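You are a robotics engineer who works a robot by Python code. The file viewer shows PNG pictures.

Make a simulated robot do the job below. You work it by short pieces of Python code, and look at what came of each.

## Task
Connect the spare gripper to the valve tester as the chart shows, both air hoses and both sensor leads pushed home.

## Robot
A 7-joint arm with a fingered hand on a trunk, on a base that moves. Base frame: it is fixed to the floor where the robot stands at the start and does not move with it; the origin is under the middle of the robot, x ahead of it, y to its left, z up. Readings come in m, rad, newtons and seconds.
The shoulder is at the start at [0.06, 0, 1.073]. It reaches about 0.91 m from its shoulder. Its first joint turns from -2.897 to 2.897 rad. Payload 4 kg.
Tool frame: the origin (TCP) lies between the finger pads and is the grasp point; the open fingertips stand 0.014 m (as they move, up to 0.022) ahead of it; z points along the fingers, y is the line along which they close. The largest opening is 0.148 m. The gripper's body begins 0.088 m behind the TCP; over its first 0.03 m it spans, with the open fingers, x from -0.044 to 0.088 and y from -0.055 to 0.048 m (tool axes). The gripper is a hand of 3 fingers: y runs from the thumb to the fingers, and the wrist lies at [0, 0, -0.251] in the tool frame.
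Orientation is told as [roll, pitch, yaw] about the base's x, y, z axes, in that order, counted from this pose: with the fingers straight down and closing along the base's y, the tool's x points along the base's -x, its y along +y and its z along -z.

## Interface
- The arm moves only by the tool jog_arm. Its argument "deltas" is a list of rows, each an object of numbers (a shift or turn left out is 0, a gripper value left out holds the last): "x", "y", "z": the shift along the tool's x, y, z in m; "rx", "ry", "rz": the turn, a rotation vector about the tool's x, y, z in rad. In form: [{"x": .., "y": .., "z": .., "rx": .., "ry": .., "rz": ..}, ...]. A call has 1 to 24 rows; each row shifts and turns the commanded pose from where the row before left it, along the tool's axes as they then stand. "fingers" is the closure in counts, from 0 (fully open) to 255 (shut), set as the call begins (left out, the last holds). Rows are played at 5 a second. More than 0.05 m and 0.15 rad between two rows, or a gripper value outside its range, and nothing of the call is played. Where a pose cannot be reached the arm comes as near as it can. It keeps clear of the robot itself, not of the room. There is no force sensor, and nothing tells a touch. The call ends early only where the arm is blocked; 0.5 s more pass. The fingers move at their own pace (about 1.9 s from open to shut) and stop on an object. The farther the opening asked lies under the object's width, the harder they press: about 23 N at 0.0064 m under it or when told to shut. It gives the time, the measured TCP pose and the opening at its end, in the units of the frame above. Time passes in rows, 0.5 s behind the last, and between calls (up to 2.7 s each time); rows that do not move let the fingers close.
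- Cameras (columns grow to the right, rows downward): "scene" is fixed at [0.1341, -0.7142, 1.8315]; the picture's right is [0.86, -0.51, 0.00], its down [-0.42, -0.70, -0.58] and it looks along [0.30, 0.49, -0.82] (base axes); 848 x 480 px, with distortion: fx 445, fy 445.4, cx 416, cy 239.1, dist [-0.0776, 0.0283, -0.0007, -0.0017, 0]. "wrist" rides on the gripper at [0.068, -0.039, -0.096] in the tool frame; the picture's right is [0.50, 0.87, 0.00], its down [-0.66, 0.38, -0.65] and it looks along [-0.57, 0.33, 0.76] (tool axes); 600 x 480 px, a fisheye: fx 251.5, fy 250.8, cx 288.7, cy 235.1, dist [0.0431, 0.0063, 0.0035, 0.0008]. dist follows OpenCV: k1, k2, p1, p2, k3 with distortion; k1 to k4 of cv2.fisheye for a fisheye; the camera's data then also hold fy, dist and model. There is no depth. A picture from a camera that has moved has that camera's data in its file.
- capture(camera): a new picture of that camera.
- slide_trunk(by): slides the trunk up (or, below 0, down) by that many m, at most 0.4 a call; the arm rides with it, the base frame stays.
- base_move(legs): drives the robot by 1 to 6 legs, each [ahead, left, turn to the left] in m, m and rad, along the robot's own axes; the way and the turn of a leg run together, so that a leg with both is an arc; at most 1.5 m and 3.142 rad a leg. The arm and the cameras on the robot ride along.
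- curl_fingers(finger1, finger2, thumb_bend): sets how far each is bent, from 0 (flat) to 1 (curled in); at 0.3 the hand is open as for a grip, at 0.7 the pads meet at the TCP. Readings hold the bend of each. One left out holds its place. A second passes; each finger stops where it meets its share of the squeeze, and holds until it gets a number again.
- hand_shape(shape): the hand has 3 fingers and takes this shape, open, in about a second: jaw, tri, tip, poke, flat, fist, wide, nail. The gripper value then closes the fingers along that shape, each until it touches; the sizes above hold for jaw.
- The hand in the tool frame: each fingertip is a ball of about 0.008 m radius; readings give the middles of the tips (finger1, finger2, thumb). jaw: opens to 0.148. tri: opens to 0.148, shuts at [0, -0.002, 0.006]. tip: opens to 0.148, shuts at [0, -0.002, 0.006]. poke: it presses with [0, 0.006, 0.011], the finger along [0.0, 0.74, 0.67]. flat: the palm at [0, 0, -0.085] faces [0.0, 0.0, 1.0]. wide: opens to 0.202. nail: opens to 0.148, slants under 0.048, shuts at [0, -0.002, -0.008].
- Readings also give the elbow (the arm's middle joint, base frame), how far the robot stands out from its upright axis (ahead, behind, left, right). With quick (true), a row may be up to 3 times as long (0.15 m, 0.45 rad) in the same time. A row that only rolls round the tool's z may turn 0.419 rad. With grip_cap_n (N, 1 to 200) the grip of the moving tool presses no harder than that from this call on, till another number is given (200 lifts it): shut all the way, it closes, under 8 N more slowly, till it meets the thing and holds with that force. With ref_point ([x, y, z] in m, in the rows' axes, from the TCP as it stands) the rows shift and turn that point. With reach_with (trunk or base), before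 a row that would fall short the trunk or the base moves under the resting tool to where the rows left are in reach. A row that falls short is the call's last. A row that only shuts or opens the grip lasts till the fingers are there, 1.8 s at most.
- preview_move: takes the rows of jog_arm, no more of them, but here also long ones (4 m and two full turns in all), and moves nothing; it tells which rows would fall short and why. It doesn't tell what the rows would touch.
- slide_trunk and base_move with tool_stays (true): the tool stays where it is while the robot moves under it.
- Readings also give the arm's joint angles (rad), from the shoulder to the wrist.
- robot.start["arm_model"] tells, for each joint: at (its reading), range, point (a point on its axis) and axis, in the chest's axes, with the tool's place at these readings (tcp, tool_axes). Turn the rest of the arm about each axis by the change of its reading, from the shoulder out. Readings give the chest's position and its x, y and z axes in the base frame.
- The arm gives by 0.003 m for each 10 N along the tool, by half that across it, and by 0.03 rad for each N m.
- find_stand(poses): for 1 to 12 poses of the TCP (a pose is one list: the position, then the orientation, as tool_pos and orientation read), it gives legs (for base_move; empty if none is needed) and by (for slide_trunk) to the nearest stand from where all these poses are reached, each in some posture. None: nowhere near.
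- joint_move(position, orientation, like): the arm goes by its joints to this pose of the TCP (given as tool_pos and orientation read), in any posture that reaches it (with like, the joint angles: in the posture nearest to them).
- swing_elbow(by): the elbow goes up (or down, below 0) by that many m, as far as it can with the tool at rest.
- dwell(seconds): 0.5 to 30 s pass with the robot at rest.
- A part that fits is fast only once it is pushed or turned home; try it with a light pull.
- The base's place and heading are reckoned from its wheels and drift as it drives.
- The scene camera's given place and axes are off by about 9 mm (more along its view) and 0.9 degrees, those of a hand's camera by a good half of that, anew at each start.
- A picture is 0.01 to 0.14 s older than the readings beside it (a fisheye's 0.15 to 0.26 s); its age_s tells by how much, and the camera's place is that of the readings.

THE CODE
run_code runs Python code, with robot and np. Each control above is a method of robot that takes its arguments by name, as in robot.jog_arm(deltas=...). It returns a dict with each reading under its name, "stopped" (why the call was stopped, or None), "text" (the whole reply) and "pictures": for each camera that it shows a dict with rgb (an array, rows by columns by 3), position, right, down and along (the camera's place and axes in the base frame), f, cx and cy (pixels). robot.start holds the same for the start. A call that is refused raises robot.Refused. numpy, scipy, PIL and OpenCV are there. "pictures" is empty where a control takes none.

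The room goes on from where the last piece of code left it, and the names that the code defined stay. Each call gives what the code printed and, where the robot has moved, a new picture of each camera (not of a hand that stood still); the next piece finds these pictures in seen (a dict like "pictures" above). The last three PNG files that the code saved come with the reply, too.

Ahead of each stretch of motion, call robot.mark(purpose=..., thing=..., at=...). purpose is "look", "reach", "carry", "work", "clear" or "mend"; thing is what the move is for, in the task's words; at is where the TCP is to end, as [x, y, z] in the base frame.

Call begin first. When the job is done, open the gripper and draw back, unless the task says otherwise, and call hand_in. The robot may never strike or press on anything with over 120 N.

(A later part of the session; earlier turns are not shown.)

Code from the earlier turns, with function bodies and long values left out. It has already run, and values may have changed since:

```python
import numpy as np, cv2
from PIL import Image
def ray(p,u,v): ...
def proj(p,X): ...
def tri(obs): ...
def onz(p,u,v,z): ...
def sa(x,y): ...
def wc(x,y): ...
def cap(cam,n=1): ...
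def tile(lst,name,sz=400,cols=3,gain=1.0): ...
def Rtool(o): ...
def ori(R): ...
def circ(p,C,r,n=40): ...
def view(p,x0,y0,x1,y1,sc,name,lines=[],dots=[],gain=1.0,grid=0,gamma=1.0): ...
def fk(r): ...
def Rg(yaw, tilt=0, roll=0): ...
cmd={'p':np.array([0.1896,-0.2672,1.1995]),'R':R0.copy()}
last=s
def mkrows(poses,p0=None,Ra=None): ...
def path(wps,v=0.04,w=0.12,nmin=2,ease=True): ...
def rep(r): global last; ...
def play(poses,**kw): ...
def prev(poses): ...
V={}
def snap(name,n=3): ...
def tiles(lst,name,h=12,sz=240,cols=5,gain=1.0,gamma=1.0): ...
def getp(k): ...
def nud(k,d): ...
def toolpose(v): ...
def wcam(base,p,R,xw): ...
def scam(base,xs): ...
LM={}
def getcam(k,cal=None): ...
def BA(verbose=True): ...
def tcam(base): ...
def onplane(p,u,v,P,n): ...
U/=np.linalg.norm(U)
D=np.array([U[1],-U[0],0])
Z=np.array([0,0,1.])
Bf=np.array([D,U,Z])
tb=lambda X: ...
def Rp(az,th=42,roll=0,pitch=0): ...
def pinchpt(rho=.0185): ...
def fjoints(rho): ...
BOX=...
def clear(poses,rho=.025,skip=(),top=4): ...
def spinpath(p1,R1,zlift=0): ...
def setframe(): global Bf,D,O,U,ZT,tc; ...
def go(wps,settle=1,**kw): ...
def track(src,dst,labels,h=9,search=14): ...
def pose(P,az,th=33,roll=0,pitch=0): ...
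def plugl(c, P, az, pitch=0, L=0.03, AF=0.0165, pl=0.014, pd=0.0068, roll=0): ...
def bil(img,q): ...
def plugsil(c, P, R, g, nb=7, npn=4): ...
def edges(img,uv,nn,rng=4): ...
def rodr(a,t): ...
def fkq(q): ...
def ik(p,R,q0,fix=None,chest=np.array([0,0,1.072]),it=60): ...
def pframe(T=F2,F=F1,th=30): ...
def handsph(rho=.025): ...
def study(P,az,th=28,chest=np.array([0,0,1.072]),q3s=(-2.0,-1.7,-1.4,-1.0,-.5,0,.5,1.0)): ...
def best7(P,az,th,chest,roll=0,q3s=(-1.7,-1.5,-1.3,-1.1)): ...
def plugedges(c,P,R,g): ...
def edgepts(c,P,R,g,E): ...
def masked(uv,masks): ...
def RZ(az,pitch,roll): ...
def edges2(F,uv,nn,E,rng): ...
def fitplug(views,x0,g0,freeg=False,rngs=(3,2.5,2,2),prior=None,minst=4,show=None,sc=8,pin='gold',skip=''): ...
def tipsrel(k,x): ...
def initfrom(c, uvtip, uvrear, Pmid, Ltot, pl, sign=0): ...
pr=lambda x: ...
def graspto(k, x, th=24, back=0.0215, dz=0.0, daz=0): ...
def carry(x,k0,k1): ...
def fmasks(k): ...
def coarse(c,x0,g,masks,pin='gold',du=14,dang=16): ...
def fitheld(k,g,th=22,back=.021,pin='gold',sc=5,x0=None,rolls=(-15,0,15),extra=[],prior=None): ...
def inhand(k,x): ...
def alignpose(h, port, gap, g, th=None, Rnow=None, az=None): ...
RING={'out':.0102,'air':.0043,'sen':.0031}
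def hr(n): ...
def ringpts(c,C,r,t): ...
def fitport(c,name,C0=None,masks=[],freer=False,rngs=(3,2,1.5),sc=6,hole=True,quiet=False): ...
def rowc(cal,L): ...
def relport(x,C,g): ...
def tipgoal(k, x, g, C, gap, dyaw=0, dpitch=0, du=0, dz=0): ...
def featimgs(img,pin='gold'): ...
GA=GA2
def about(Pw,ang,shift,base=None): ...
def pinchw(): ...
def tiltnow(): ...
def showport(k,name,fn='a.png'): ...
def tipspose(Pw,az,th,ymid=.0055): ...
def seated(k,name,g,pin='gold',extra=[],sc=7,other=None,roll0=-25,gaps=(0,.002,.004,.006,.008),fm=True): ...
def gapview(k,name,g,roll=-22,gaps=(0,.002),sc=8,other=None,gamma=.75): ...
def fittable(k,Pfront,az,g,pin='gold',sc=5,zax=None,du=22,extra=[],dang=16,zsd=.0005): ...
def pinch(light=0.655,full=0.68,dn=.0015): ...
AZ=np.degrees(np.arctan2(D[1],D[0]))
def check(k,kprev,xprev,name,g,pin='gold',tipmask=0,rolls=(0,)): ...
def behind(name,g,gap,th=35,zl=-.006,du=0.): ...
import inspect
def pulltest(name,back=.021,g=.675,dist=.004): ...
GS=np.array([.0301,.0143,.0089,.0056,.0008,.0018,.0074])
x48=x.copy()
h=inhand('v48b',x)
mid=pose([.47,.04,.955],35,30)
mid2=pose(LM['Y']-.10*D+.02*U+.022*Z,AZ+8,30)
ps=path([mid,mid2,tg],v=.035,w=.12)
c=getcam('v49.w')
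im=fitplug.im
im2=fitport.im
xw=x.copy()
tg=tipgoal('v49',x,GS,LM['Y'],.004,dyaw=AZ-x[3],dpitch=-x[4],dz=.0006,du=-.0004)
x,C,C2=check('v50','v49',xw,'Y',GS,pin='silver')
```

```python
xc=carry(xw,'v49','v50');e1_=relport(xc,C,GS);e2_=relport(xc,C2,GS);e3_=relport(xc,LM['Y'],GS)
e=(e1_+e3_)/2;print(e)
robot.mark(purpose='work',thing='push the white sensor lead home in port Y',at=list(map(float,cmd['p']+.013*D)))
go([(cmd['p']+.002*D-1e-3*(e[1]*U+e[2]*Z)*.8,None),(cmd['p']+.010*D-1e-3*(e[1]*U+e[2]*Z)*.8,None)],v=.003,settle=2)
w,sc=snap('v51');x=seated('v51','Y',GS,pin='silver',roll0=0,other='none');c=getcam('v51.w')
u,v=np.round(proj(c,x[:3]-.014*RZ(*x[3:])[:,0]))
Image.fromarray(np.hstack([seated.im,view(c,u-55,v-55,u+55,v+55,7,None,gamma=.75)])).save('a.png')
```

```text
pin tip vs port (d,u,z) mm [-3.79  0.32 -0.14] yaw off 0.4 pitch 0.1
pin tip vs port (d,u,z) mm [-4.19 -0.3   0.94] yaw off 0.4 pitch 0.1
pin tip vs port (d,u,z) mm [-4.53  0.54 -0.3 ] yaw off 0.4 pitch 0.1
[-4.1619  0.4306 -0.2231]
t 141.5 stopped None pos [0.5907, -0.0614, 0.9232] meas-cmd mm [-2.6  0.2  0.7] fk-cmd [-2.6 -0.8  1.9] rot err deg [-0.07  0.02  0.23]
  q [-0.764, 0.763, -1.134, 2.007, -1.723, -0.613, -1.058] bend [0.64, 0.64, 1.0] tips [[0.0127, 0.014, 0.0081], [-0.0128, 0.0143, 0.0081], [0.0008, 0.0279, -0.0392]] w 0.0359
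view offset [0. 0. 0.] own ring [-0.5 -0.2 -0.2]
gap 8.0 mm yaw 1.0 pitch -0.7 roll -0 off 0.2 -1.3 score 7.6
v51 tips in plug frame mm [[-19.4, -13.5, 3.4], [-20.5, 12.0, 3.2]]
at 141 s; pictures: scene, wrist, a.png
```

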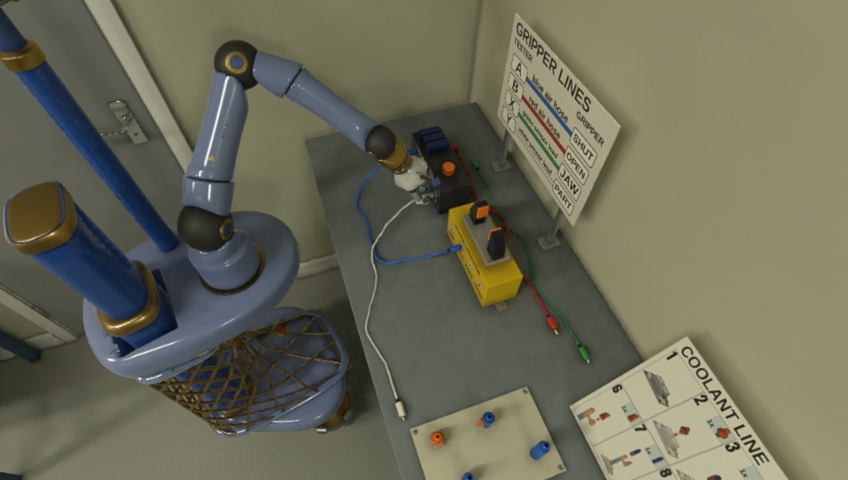

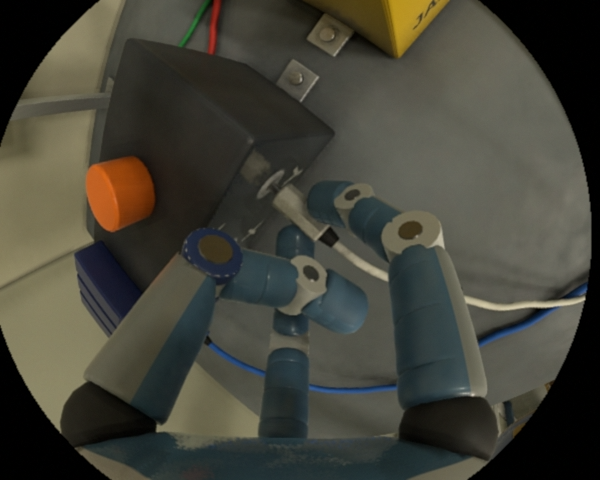

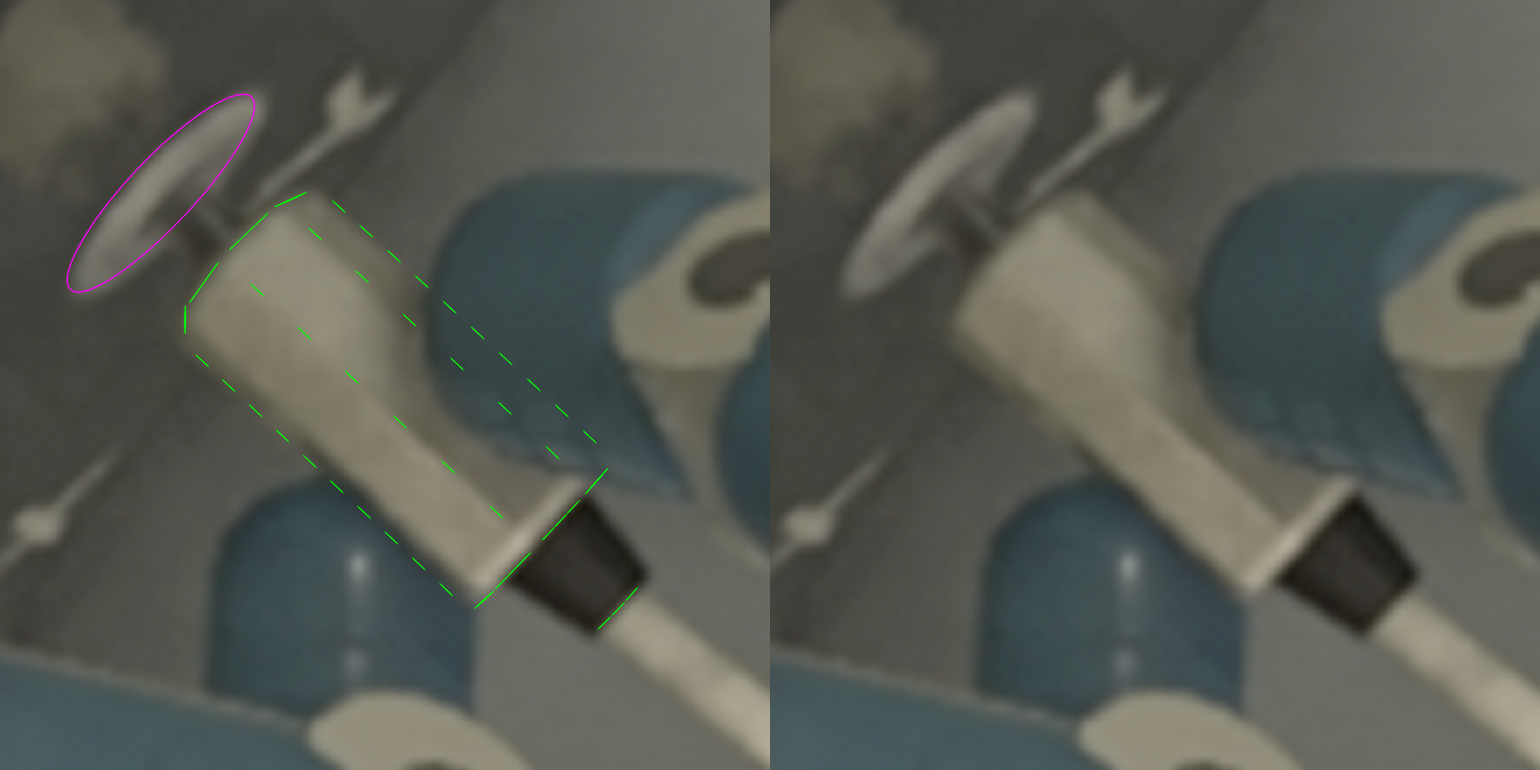

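```python
w,sc=snap('v51b',8);c=getcam('v51b.w');u,v=np.round(proj(c,LM['Y']-.003*D))
def enh(im):
    g=im.astype(float);lo,hi=np.percentile(g,1),np.percentile(g,99);return np.clip((g-lo)/(hi-lo)*255,0,255).astype(np.uint8)
t=np.linspace(0,2*np.pi,40)
a=enh(view(c,u-22,v-22,u+22,v+22,17,None))
c0=getcam('v50.w');u0,v0=np.round(proj(c0,LM['Y']-.003*D));b=enh(view(c0,u0-22,v0-22,u0+22,v0+22,17,None))
Image.fromarray(np.hstack([a,b])).save('a.png')
x=fitheld('v51b',GS,x0=x,pin='silver',sc=7,rolls=(0,),extra=[(*proj(c,LM['Y']),12)]);relport(x,LM['Y'],GS)
C,uv=fitport(c,'Y',masks=[(*proj(c,LM['Y']-.003*D),8),(*proj(c,x[:3]),14)],hole=False,freer=True,rngs=(2,1.2),sc=12);relport(x,C,GS)
Image.fromarray(np.hstack([fitplug.im[120:720],fitport.im])).save('b.png')
print(Bf@ray(c,*uv)[1])
for k in('v49','v50','v51b'):
    pf,Rf=fk(V[k]['r']);print(k,(Bf@(pf-LM['Y'])*1e3).round(1),(Bf@(np.array(V[k]['r']['tool_pos'])-LM['Y'])*1e3).round(1),(Bf@(V[k]['cp']-LM['Y'])*1e3).round(1),(Bf@(V[k]['tp'][0]-LM['Y'])*1e3).round(1))
```

```text
fit [  0.6022  -0.0646   0.9061 -11.0398  -0.3098  -7.7654] sd [0.11 0.32 0.44 0.97 1.27 1.36] med res 0.27 n [40] score 7.19
v51b tips in plug frame mm [[-19.6, -12.7, 4.0], [-20.5, 12.8, 3.8]]
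pin tip vs port (d,u,z) mm [ 1.02 -0.29 -1.58] yaw off 1.7 pitch -0.3
Y px 270.17 183.99 C-LM (d,u,z) mm [-0.49 -0.18 -0.25] r [10.06  3.2 ] n [26]
pin tip vs port (d,u,z) mm [ 1.51 -0.1  -1.33] yaw off 1.7 pitch -0.3
[ 0.2459  0.4726 -0.8463]
v49 [-57.5  -1.4  18.1] [-58.8  -2.   16.5] [-58.   -0.1  15.9] [-57.8  -1.5  17.7]
v50 [-27.9  -0.2  16.3] [-27.7  -0.7  15.4] [-27.2   0.7  14.7] [-27.6   0.1  15.5]
v51b [-19.5  -0.9  16.8] [-19.8   0.1  15.6] [-17.2   0.4  14.9] [-19.6  -0.7  16.5]
at 141 s; pictures: a.png, b.png
```

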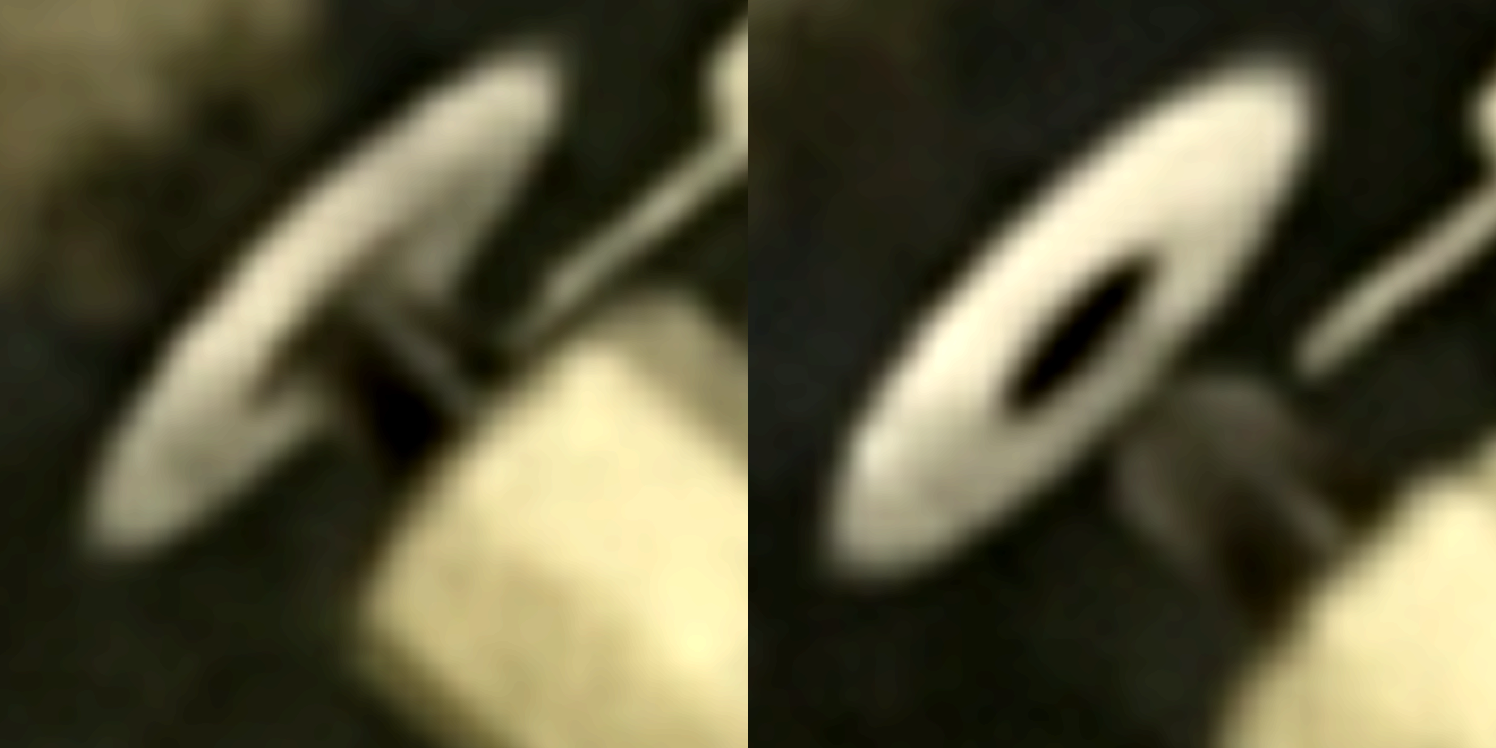

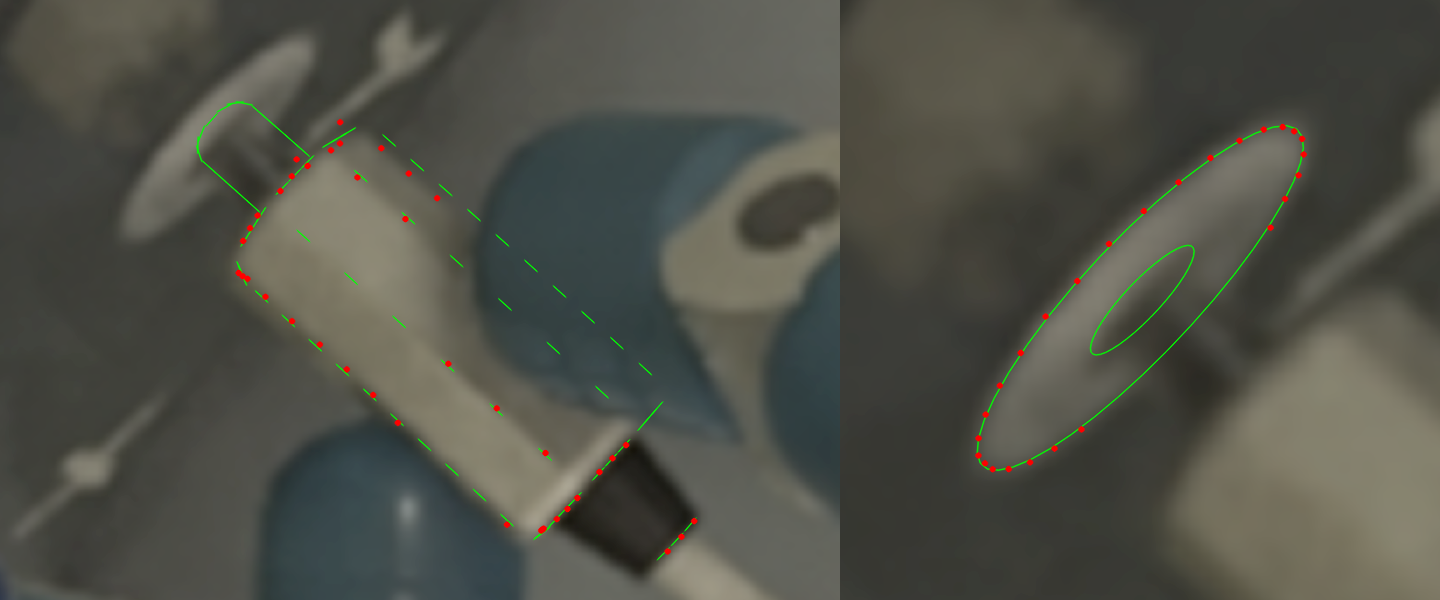

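```python
ims=[]
for k,nm in(('v21','SHUT'),('v22','SHUT'),('v23','SHUT'),('v24','SHUT'),('v37','A'),('v38','A')):
    c=getcam(k+'.w');x_=fitheld(k,GA,th=30 if nm=='A' else 24,sc=4)
    RING['out']=.0099 if nm=='SHUT' else .0102
    tp=x_[:3]+(GA[2]-.003)*RZ(*x_[3:])[:,0]
    C_,uv=fitport(c,nm,freer=True,rngs=(3,2,1.2),sc=10,masks=[(*proj(c,tp),10),(*proj(c,x_[:3]),17)],hole=False,quiet=True);relport(x_,C_,GA);ims.append(fitplug.im)
RING['out']=.0102
Image.fromarray(np.vstack([np.hstack(ims[:3]),np.hstack(ims[3:])])).save('a.png')
```

```text
fit [  0.5422  -0.239    0.9059 -13.2166   6.7523 -16.5035] sd [0.11 0.33 0.53 0.48 0.79 0.14] med res 0.27 n [54] score 8.47
v21 tips in plug frame mm [[-18.6, -13.8, 3.5], [-20.9, 13.3, -1.2]]
pin tip vs port (d,u,z) mm [-12.47  -0.09   0.18] yaw off -0.5 pitch 6.8
fit [  0.5538  -0.2406   0.9044 -13.3499   0.1374 -15.6041] sd [0.05 0.19 0.29 0.35 0.38 1.21] med res 0.24 n [65] score 8.63
v22 tips in plug frame mm [[-17.6, -12.1, 4.6], [-19.1, 13.8, -0.7]]
pin tip vs port (d,u,z) mm [-0.59  0.74 -3.07] yaw off -0.6 pitch 0.1
fit [  0.5499  -0.2387   0.9062 -12.659    2.2706 -16.0347] sd [0.06 0.18 0.29 0.35 0.32 0.64] med res 0.22 n [63] score 8.81
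v23 tips in plug frame mm [[-18.8, -13.1, 4.0], [-19.6, 13.1, -1.0]]
pin tip vs port (d,u,z) mm [-4.73  1.91 -0.67] yaw off 0.1 pitch 2.3
fit [  0.5567  -0.2415   0.9053  -9.6422   0.3703 -19.5645] sd [0.06 0.25 0.43 0.58 0.79 1.06] med res 0.26 n [50] score 8.53
v24 tips in plug frame mm [[-19.2, -13.6, 5.2], [-20.0, 12.6, -0.1]]
pin tip vs port (d,u,z) mm [ 2.43  1.59 -2.05] yaw off 3.1 pitch 0.4
fit [  0.6273   0.1087   0.9075 -11.9942   0.9413  -1.4431] sd [0.11 0.14 0.26 0.46 0.71 0.92] med res 0.27 n [59] score 9.29
v37 tips in plug frame mm [[-20.6, -13.4, 2.4], [-21.0, 13.5, 1.3]]
pin tip vs port (d,u,z) mm [-5.57 -0.34  0.11] yaw off 0.7 pitch 0.9
fit [  0.6357   0.1075   0.9066 -11.0863  -0.2563  -1.5198] sd [0.09 0.22 0.4  0.48 0.63 0.89] med res 0.32 n [57] score 7.84
v38 tips in plug frame mm [[-20.7, -13.4, 2.6], [-20.6, 13.6, 1.4]]
pin tip vs port (d,u,z) mm [ 2.56  0.76 -1.25] yaw off 1.6 pitch -0.3
at 141 s; pictures: a.png
```

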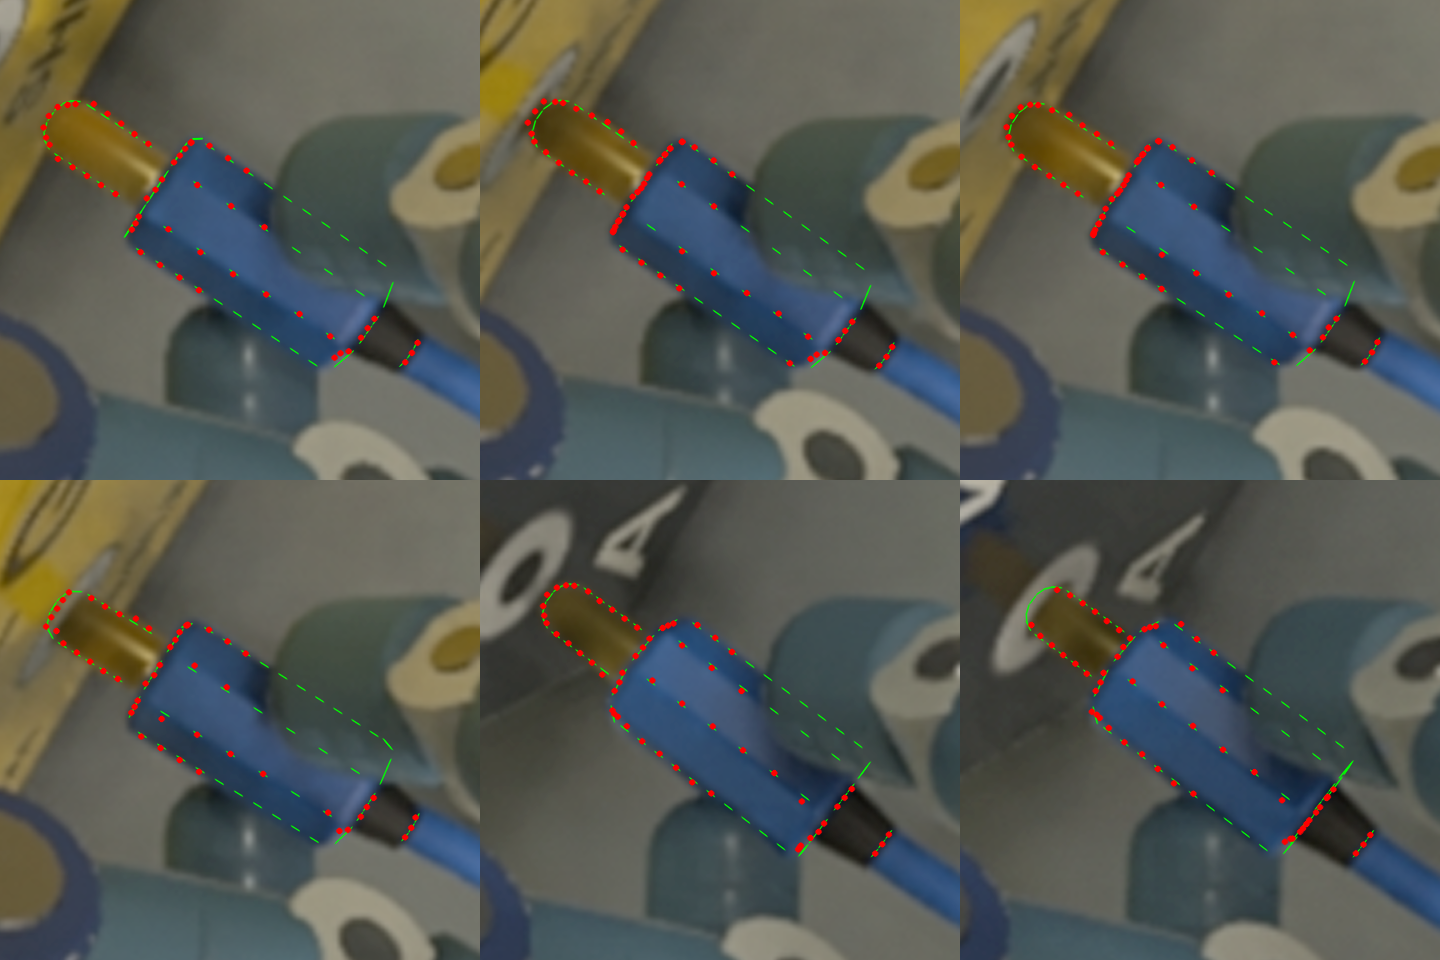

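```python
p0=cmd['p'].copy()
go([(p0-.0015*D+.0012*Z+.0007*U,None),(p0+.003*D+.0012*Z+.0007*U,None)],v=.0016,settle=2)
w,sc=snap('v52',4);c=getcam('v52.w')
def look(k,name,x0,g=None,pin='silver'):
    g=GS if g is None else g;c=getcam(k+'.w')
    x=fitheld(k,g,x0=x0,pin=pin,sc=6,rolls=(0,),extra=[(*proj(c,LM[name]),12)],prior=lambda x:[(x[5]-x0[5])/2]);im=fitplug.im
    C,uv=fitport(c,name,masks=[(*proj(c,LM[name]-.003*D),8),(*proj(c,x[:3]),14)],hole=False,freer=True,rngs=(2,1.2),sc=12);relport(x,C,g)
    u,v=np.round(proj(c,LM[name]-.003*D));Image.fromarray(np.hstack([im,enh(view(c,u-24,v-24,u+24,v+24,15,None))])).save('a.png');return x
x=look('v52','Y',carry(np.r_[x[:5],0],'v51b','v52'))
```

```text
t 143.3 stopped None pos [0.5939, -0.0625, 0.9252] meas-cmd mm [-2.4 -0.9  1.5] fk-cmd [-2.  -0.7  1.5] rot err deg [-0.07  0.02  0.23]
  q [-0.761, 0.77, -1.136, 1.993, -1.733, -0.62, -1.04] bend [0.63, 0.63, 1.0] tips [[0.012, 0.0156, 0.0077], [-0.0133, 0.015, 0.0094], [0.0008, 0.0279, -0.0392]] w 0.0357
fit [  0.6039  -0.0641   0.9045 -12.1481  -2.5561  -7.1043] sd [0.13 0.52 0.81 0.93 1.33 1.05] med res 0.2 n [34] score 6.86
v52 tips in plug frame mm [[-19.4, -12.7, 5.5], [-19.0, 12.6, 4.3]]
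Y px 275.79 186.04 C-LM (d,u,z) mm [ 0.13 -0.41 -0.19] r [10.07  3.2 ] n [26]
pin tip vs port (d,u,z) mm [ 2.5   0.82 -3.32] yaw off 0.6 pitch -2.6
at 143 s; pictures: scene, wrist, a.png
```

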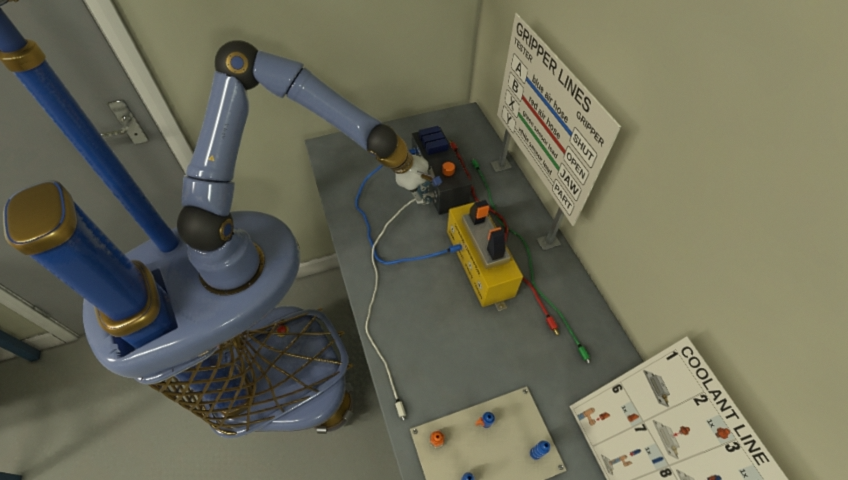

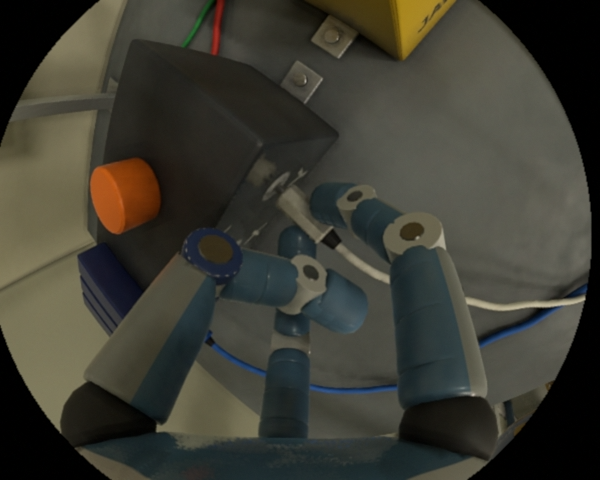

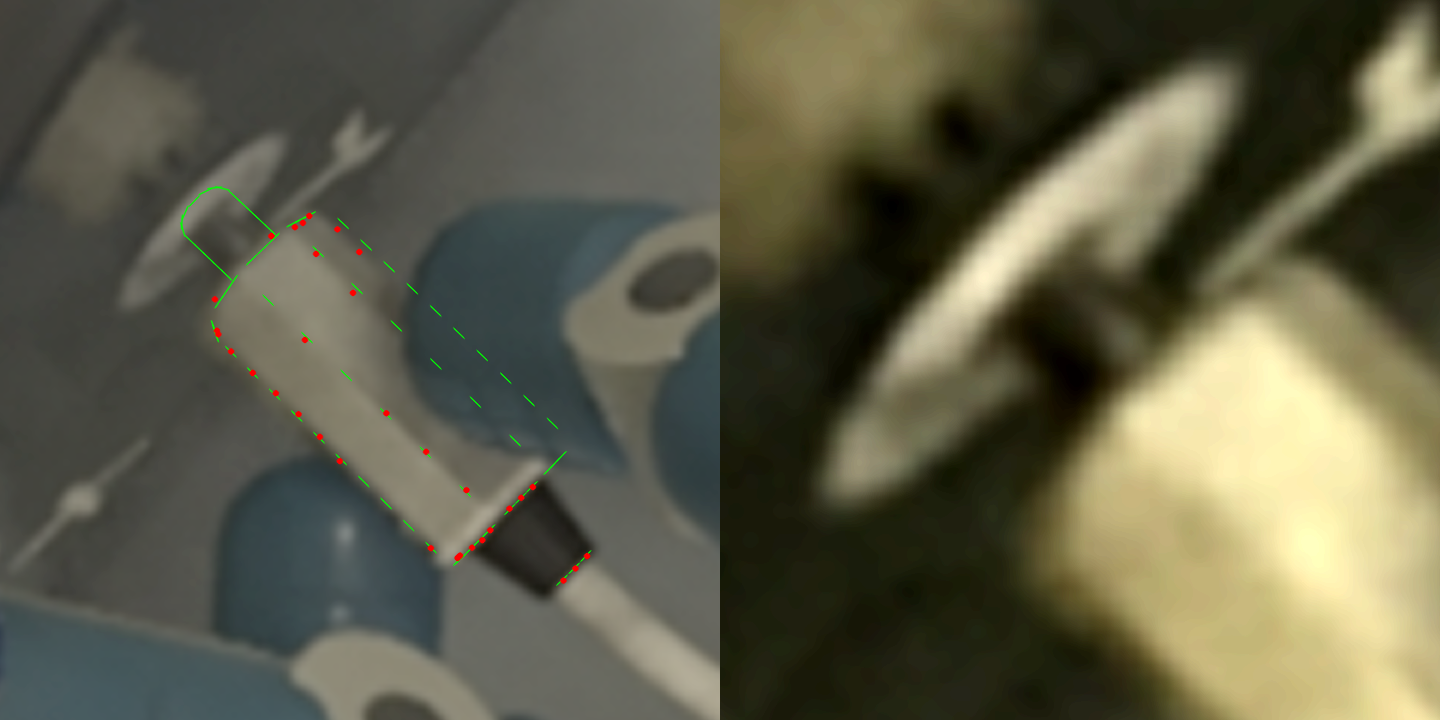

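```python
import linecache
p0=cmd['p'].copy();R0=cmd['R'].copy();wv=-.45*U+.89*Z
play([(p0-.002*D,R0),(p0-.002*D+.0011*wv,R0),(p0-.002*D+.0022*wv,R0),(p0-.002*D+.0022*wv,R0)])
w,sc=snap('v53',2)
play([(p0-.002*D,R0),(p0-.002*D-.0018*wv,R0),(p0-.002*D-.003*wv,R0),(p0-.002*D-.003*wv,R0)])
w,sc=snap('v54',2)
ims=[]
for k in('v52','v53','v54'):
    c=getcam(k+'.w');C,uv=fitport(c,'Y',masks=[(*proj(c,LM['Y']-.003*D),8),(*proj(c,LM['Y']-.008*D),14)],hole=False,freer=True,rngs=(2,1.2),sc=12);u,v=uv
    ims.append(enh(view(c,u-20,v-20,u+80,v+80,6,None)))
Image.fromarray(np.hstack([i[:599,:599] for i in ims])).save('a.png')
```

```text
t 144.3 stopped None pos [0.5931, -0.063, 0.9267] meas-cmd mm [-1.1 -0.9  1.1] fk-cmd [-0.4  0.2  1.3] rot err deg [-24.76 -20.78  78.29]
  q [-0.773, 0.773, -1.154, 1.998, -1.724, -0.632, -1.045] bend [0.64, 0.63, 1.0] tips [[0.0118, 0.0157, 0.0075], [-0.0133, 0.015, 0.0094], [0.0008, 0.0279, -0.0392]] w 0.0356
t 145.3 stopped None pos [0.5927, -0.0607, 0.9217] meas-cmd mm [-2.  -0.8  0.7] fk-cmd [-1.  -0.1  0.8] rot err deg [-24.79 -20.76  78.41]
  q [-0.77, 0.78, -1.141, 2.0, -1.71, -0.623, -1.052] bend [0.63, 0.63, 1.0] tips [[0.0118, 0.0157, 0.0075], [-0.0133, 0.015, 0.0094], [0.0008, 0.0279, -0.0392]] w 0.0358
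Y px 275.8 186.05 C-LM (d,u,z) mm [ 0.13 -0.41 -0.19] r [10.07  3.2 ] n [27]
Y px 273.37 189.39 C-LM (d,u,z) mm [0.12 6.4  3.09] r [10.2  3.2] n [4]
Y px 283.27 181.25 C-LM (d,u,z) mm [0.5  0.24 0.2 ] r [11.28  3.2 ] n [13]
at 145 s; pictures: scene, wrist, a.png
```

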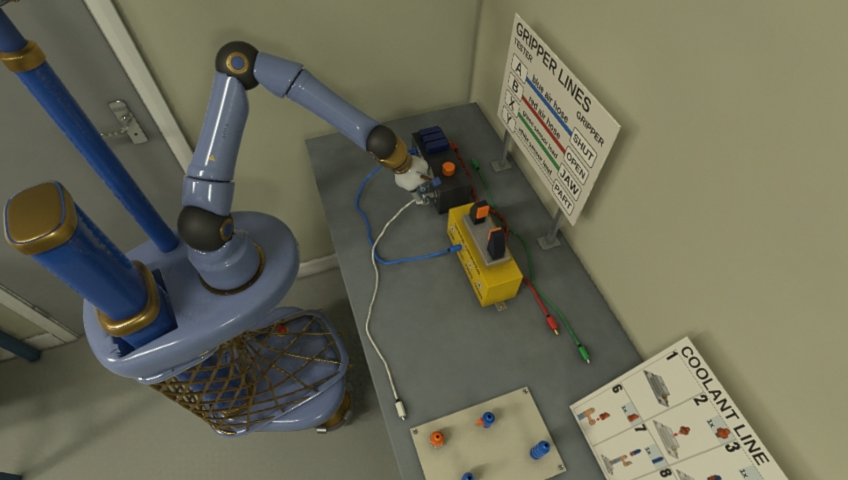

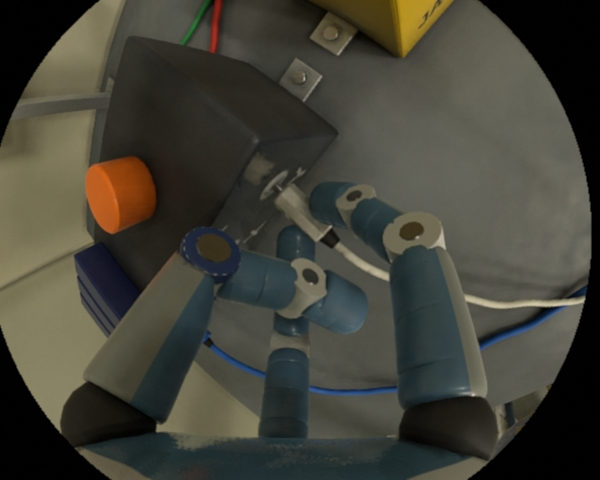

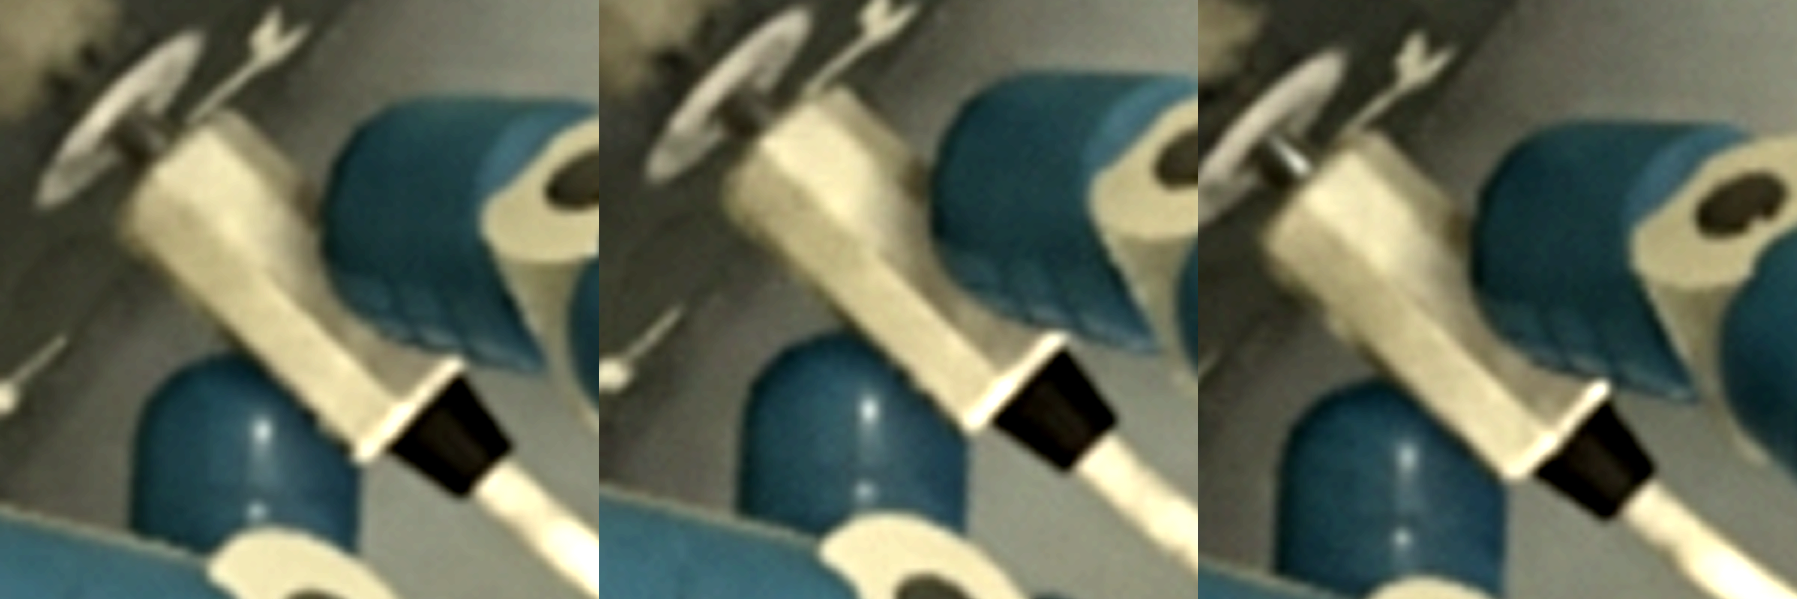

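```python
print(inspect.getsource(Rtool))
R0=np.diag([-1.,1,-1]);rep(last)
for k in('v53','v54'): V[k].pop('tp',None)
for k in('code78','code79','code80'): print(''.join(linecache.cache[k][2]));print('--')
ims=[]
for k in('v51b','v52','v53','v54'):
    c=getcam(k+'.w');C,uv=fitport(c,'Y',masks=[(*proj(c,LM['Y']-.003*D),8),(*proj(c,LM['Y']-.008*D),14)],hole=False,freer=True,rngs=(2,1.2),sc=12);u,v=uv
    x=seated(k,'Y',GS,pin='silver',roll0=0,other='none',gaps=(.006,.008),sc=4);ims.append(seated.im)
Image.fromarray(np.hstack(ims)).save('a.png')
```

```text
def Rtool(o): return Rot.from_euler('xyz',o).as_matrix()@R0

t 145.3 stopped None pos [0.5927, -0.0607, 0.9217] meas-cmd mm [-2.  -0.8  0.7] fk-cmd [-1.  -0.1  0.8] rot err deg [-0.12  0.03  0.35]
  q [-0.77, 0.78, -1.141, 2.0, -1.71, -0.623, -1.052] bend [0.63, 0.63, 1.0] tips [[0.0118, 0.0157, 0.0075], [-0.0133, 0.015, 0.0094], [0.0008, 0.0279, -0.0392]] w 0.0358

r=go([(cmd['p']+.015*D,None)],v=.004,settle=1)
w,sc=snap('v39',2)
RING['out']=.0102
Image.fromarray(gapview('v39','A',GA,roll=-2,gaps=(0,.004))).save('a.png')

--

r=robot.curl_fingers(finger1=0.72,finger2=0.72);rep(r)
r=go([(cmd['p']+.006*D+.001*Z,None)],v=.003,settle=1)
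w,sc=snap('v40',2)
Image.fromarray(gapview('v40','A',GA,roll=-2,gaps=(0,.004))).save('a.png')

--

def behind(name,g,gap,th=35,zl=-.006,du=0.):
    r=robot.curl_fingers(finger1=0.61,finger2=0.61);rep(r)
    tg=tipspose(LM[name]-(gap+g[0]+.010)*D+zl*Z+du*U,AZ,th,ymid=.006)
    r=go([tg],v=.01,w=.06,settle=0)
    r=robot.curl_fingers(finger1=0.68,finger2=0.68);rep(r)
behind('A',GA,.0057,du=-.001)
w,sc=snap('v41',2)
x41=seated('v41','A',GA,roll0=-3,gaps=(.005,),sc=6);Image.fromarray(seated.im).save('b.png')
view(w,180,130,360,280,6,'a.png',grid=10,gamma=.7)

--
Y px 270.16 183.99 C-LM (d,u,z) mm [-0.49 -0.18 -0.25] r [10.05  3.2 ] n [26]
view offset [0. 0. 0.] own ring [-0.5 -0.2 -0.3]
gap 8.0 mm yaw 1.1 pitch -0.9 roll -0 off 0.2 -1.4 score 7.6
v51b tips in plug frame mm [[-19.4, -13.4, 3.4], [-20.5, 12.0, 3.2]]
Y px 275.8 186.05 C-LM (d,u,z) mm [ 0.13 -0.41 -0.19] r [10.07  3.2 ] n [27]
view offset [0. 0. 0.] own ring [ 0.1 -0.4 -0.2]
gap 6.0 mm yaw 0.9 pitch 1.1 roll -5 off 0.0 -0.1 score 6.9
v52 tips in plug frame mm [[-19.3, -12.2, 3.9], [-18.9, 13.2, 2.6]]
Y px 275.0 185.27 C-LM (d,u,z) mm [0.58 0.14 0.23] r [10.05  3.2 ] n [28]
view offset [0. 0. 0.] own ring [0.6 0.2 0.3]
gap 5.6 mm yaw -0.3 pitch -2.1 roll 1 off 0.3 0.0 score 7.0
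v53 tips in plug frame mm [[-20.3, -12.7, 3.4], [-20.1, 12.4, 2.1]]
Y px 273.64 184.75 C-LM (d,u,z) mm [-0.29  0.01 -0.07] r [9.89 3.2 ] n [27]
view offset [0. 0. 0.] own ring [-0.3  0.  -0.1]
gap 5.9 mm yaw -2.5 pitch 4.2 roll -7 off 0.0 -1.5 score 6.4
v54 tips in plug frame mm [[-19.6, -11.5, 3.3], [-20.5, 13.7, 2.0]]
at 145 s; pictures: a.png
```

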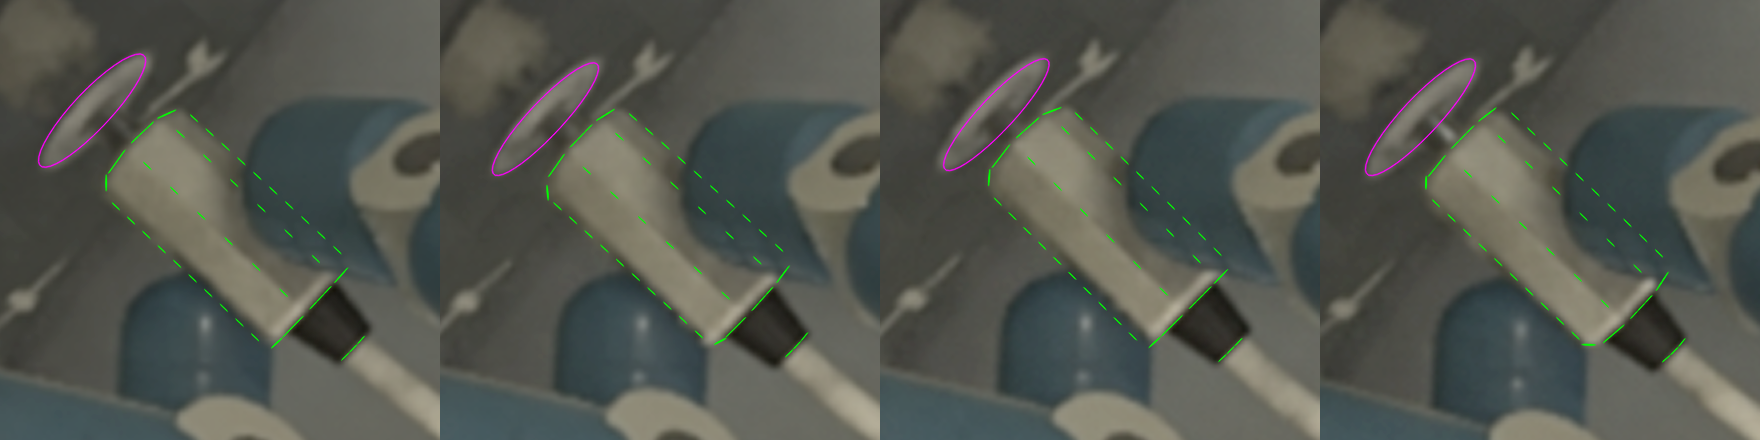

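```python
Rk=cmd['R'].copy()
go([(p0-.0005*D+.0005*Z,Rk),(p0+.009*D+.001*Z,Rk)],v=.003,settle=2)
w,sc=snap('v55',3);c=getcam('v55.w')
x=seated('v55','Y',GS,pin='silver',roll0=0,other='none',sc=6);u,v=np.round(proj(c,x[:3]-.014*RZ(*x[3:])[:,0]))
Image.fromarray(np.hstack([seated.im,enh(view(c,u-55,v-55,u+55,v+55,6,None))])).save('a.png')
```

```text
t 147.4 stopped None pos [0.6037, -0.0646, 0.9257] meas-cmd mm [-1.4 -1.   1. ] fk-cmd [-0.5 -0.4  1.3] rot err deg [-0.12  0.03  0.35]
  q [-0.747, 0.796, -1.141, 1.955, -1.737, -0.644, -1.019] bend [0.65, 0.65, 1.0] tips [[0.0096, 0.0137, 0.0069], [-0.0109, 0.0113, 0.0067], [0.0004, 0.0278, -0.0391]] w 0.0339
view offset [0. 0. 0.] own ring [ 0.2 -0.1  0. ]
gap 4.9 mm yaw -0.6 pitch 8.0 roll -13 off 0.6 -2.2 score 6.3
v55 tips in plug frame mm [[-7.3, -10.1, 9.5], [-6.4, 10.4, 10.7]]
at 147 s; pictures: scene, wrist, a.png
```

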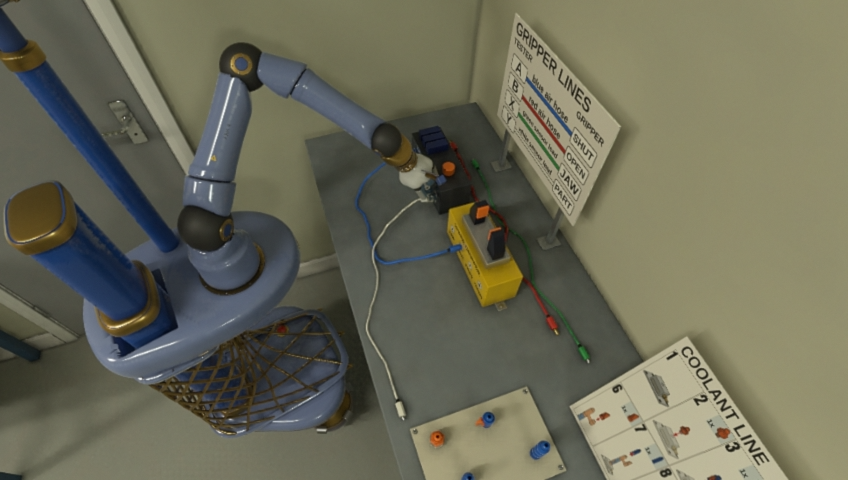

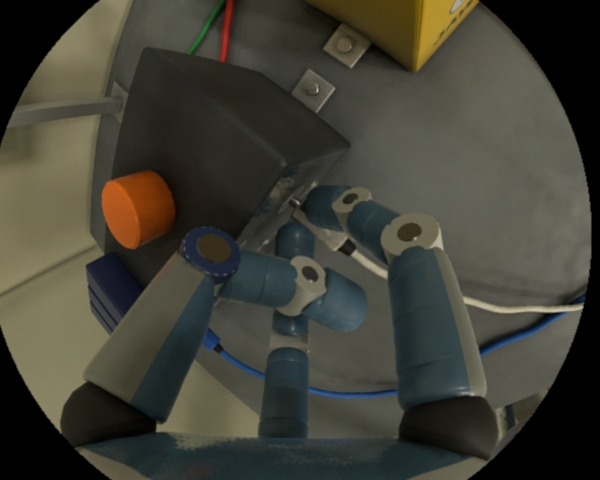

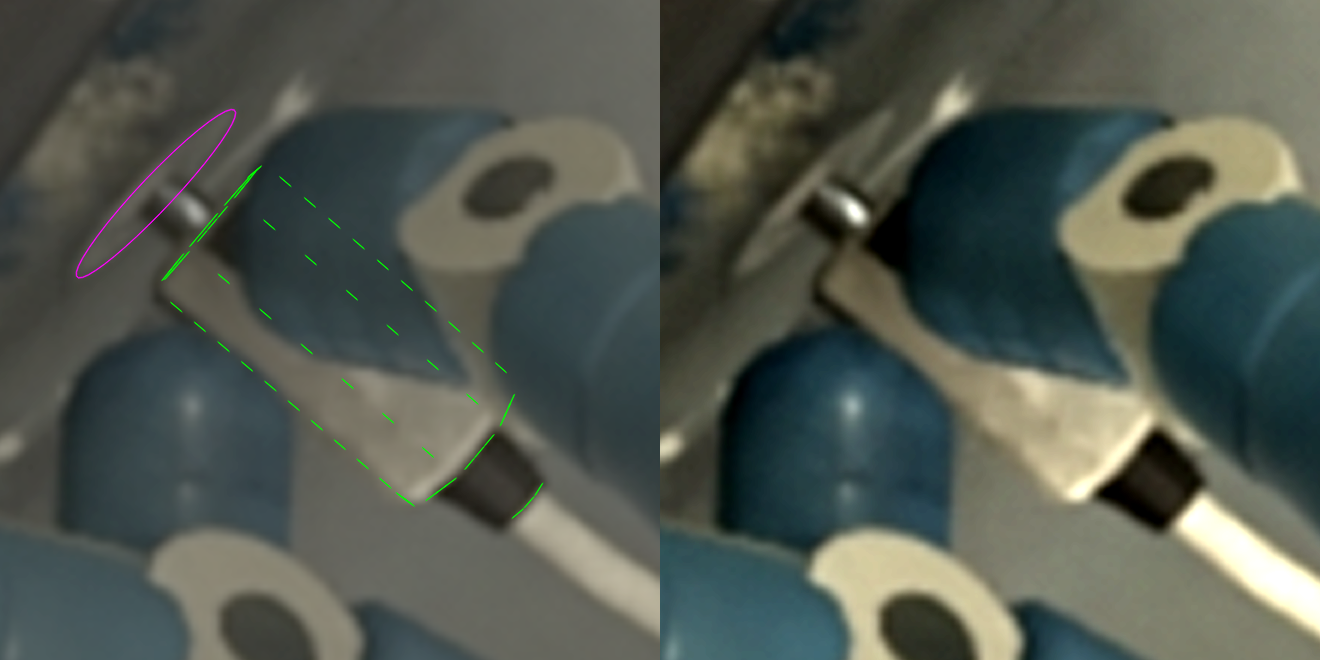

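```python
rep(robot.curl_fingers(finger1=0.61,finger2=0.61))
tg=tipspose(LM['Y']-.0455*D-.009*Z,AZ,35,ymid=.006)
go([tg],v=.01,w=.06,settle=2)
w,sc=snap('v56',3);c=getcam('v56.w')
x=seated('v56','Y',GS,pin='silver',roll0=0,other='none',sc=6,gaps=(.004,.006,.008));u,v=np.round(proj(c,x[:3]-.014*RZ(*x[3:])[:,0]))
Image.fromarray(np.hstack([seated.im,enh(view(c,u-55,v-55,u+55,v+55,6,None))])).save('a.png')
```

```text
t 148.7 stopped None pos [0.6039, -0.0649, 0.9254] meas-cmd mm [-1.2 -1.3  0.7] fk-cmd [-0.9 -1.2  0.5] rot err deg [-0.01  0.01  0.35]
  q [-0.745, 0.796, -1.14, 1.955, -1.731, -0.641, -1.023] bend [0.61, 0.61, 1.0] tips [[0.0214, 0.012, 0.006], [-0.0209, 0.0121, 0.0057], [0.0004, 0.0278, -0.0391]] w 0.0364
t 150.6 stopped None pos [0.5667, -0.0571, 0.9072] meas-cmd mm [-0.3 -1.   0.3] fk-cmd [-0.3 -0.3 -0.2] rot err deg [ 0.22 -0.06  0.08]
  q [-0.831, 0.726, -1.105, 2.18, -1.349, -0.482, -1.368] bend [0.61, 0.61, 0.99] tips [[0.0214, 0.012, 0.006], [-0.0209, 0.0121, 0.0057], [0.0004, 0.0278, -0.0391]] w 0.0364
view offset [0. 0. 0.] own ring [-0.8 -0.4 -0.9]
gap 5.8 mm yaw -0.0 pitch 5.9 roll -2 off -0.2 -1.0 score 7.7
v56 tips in plug frame mm [[-45.6, -21.5, -6.0], [-45.9, 20.8, -5.7]]
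at 151 s; pictures: scene, wrist, a.png
```

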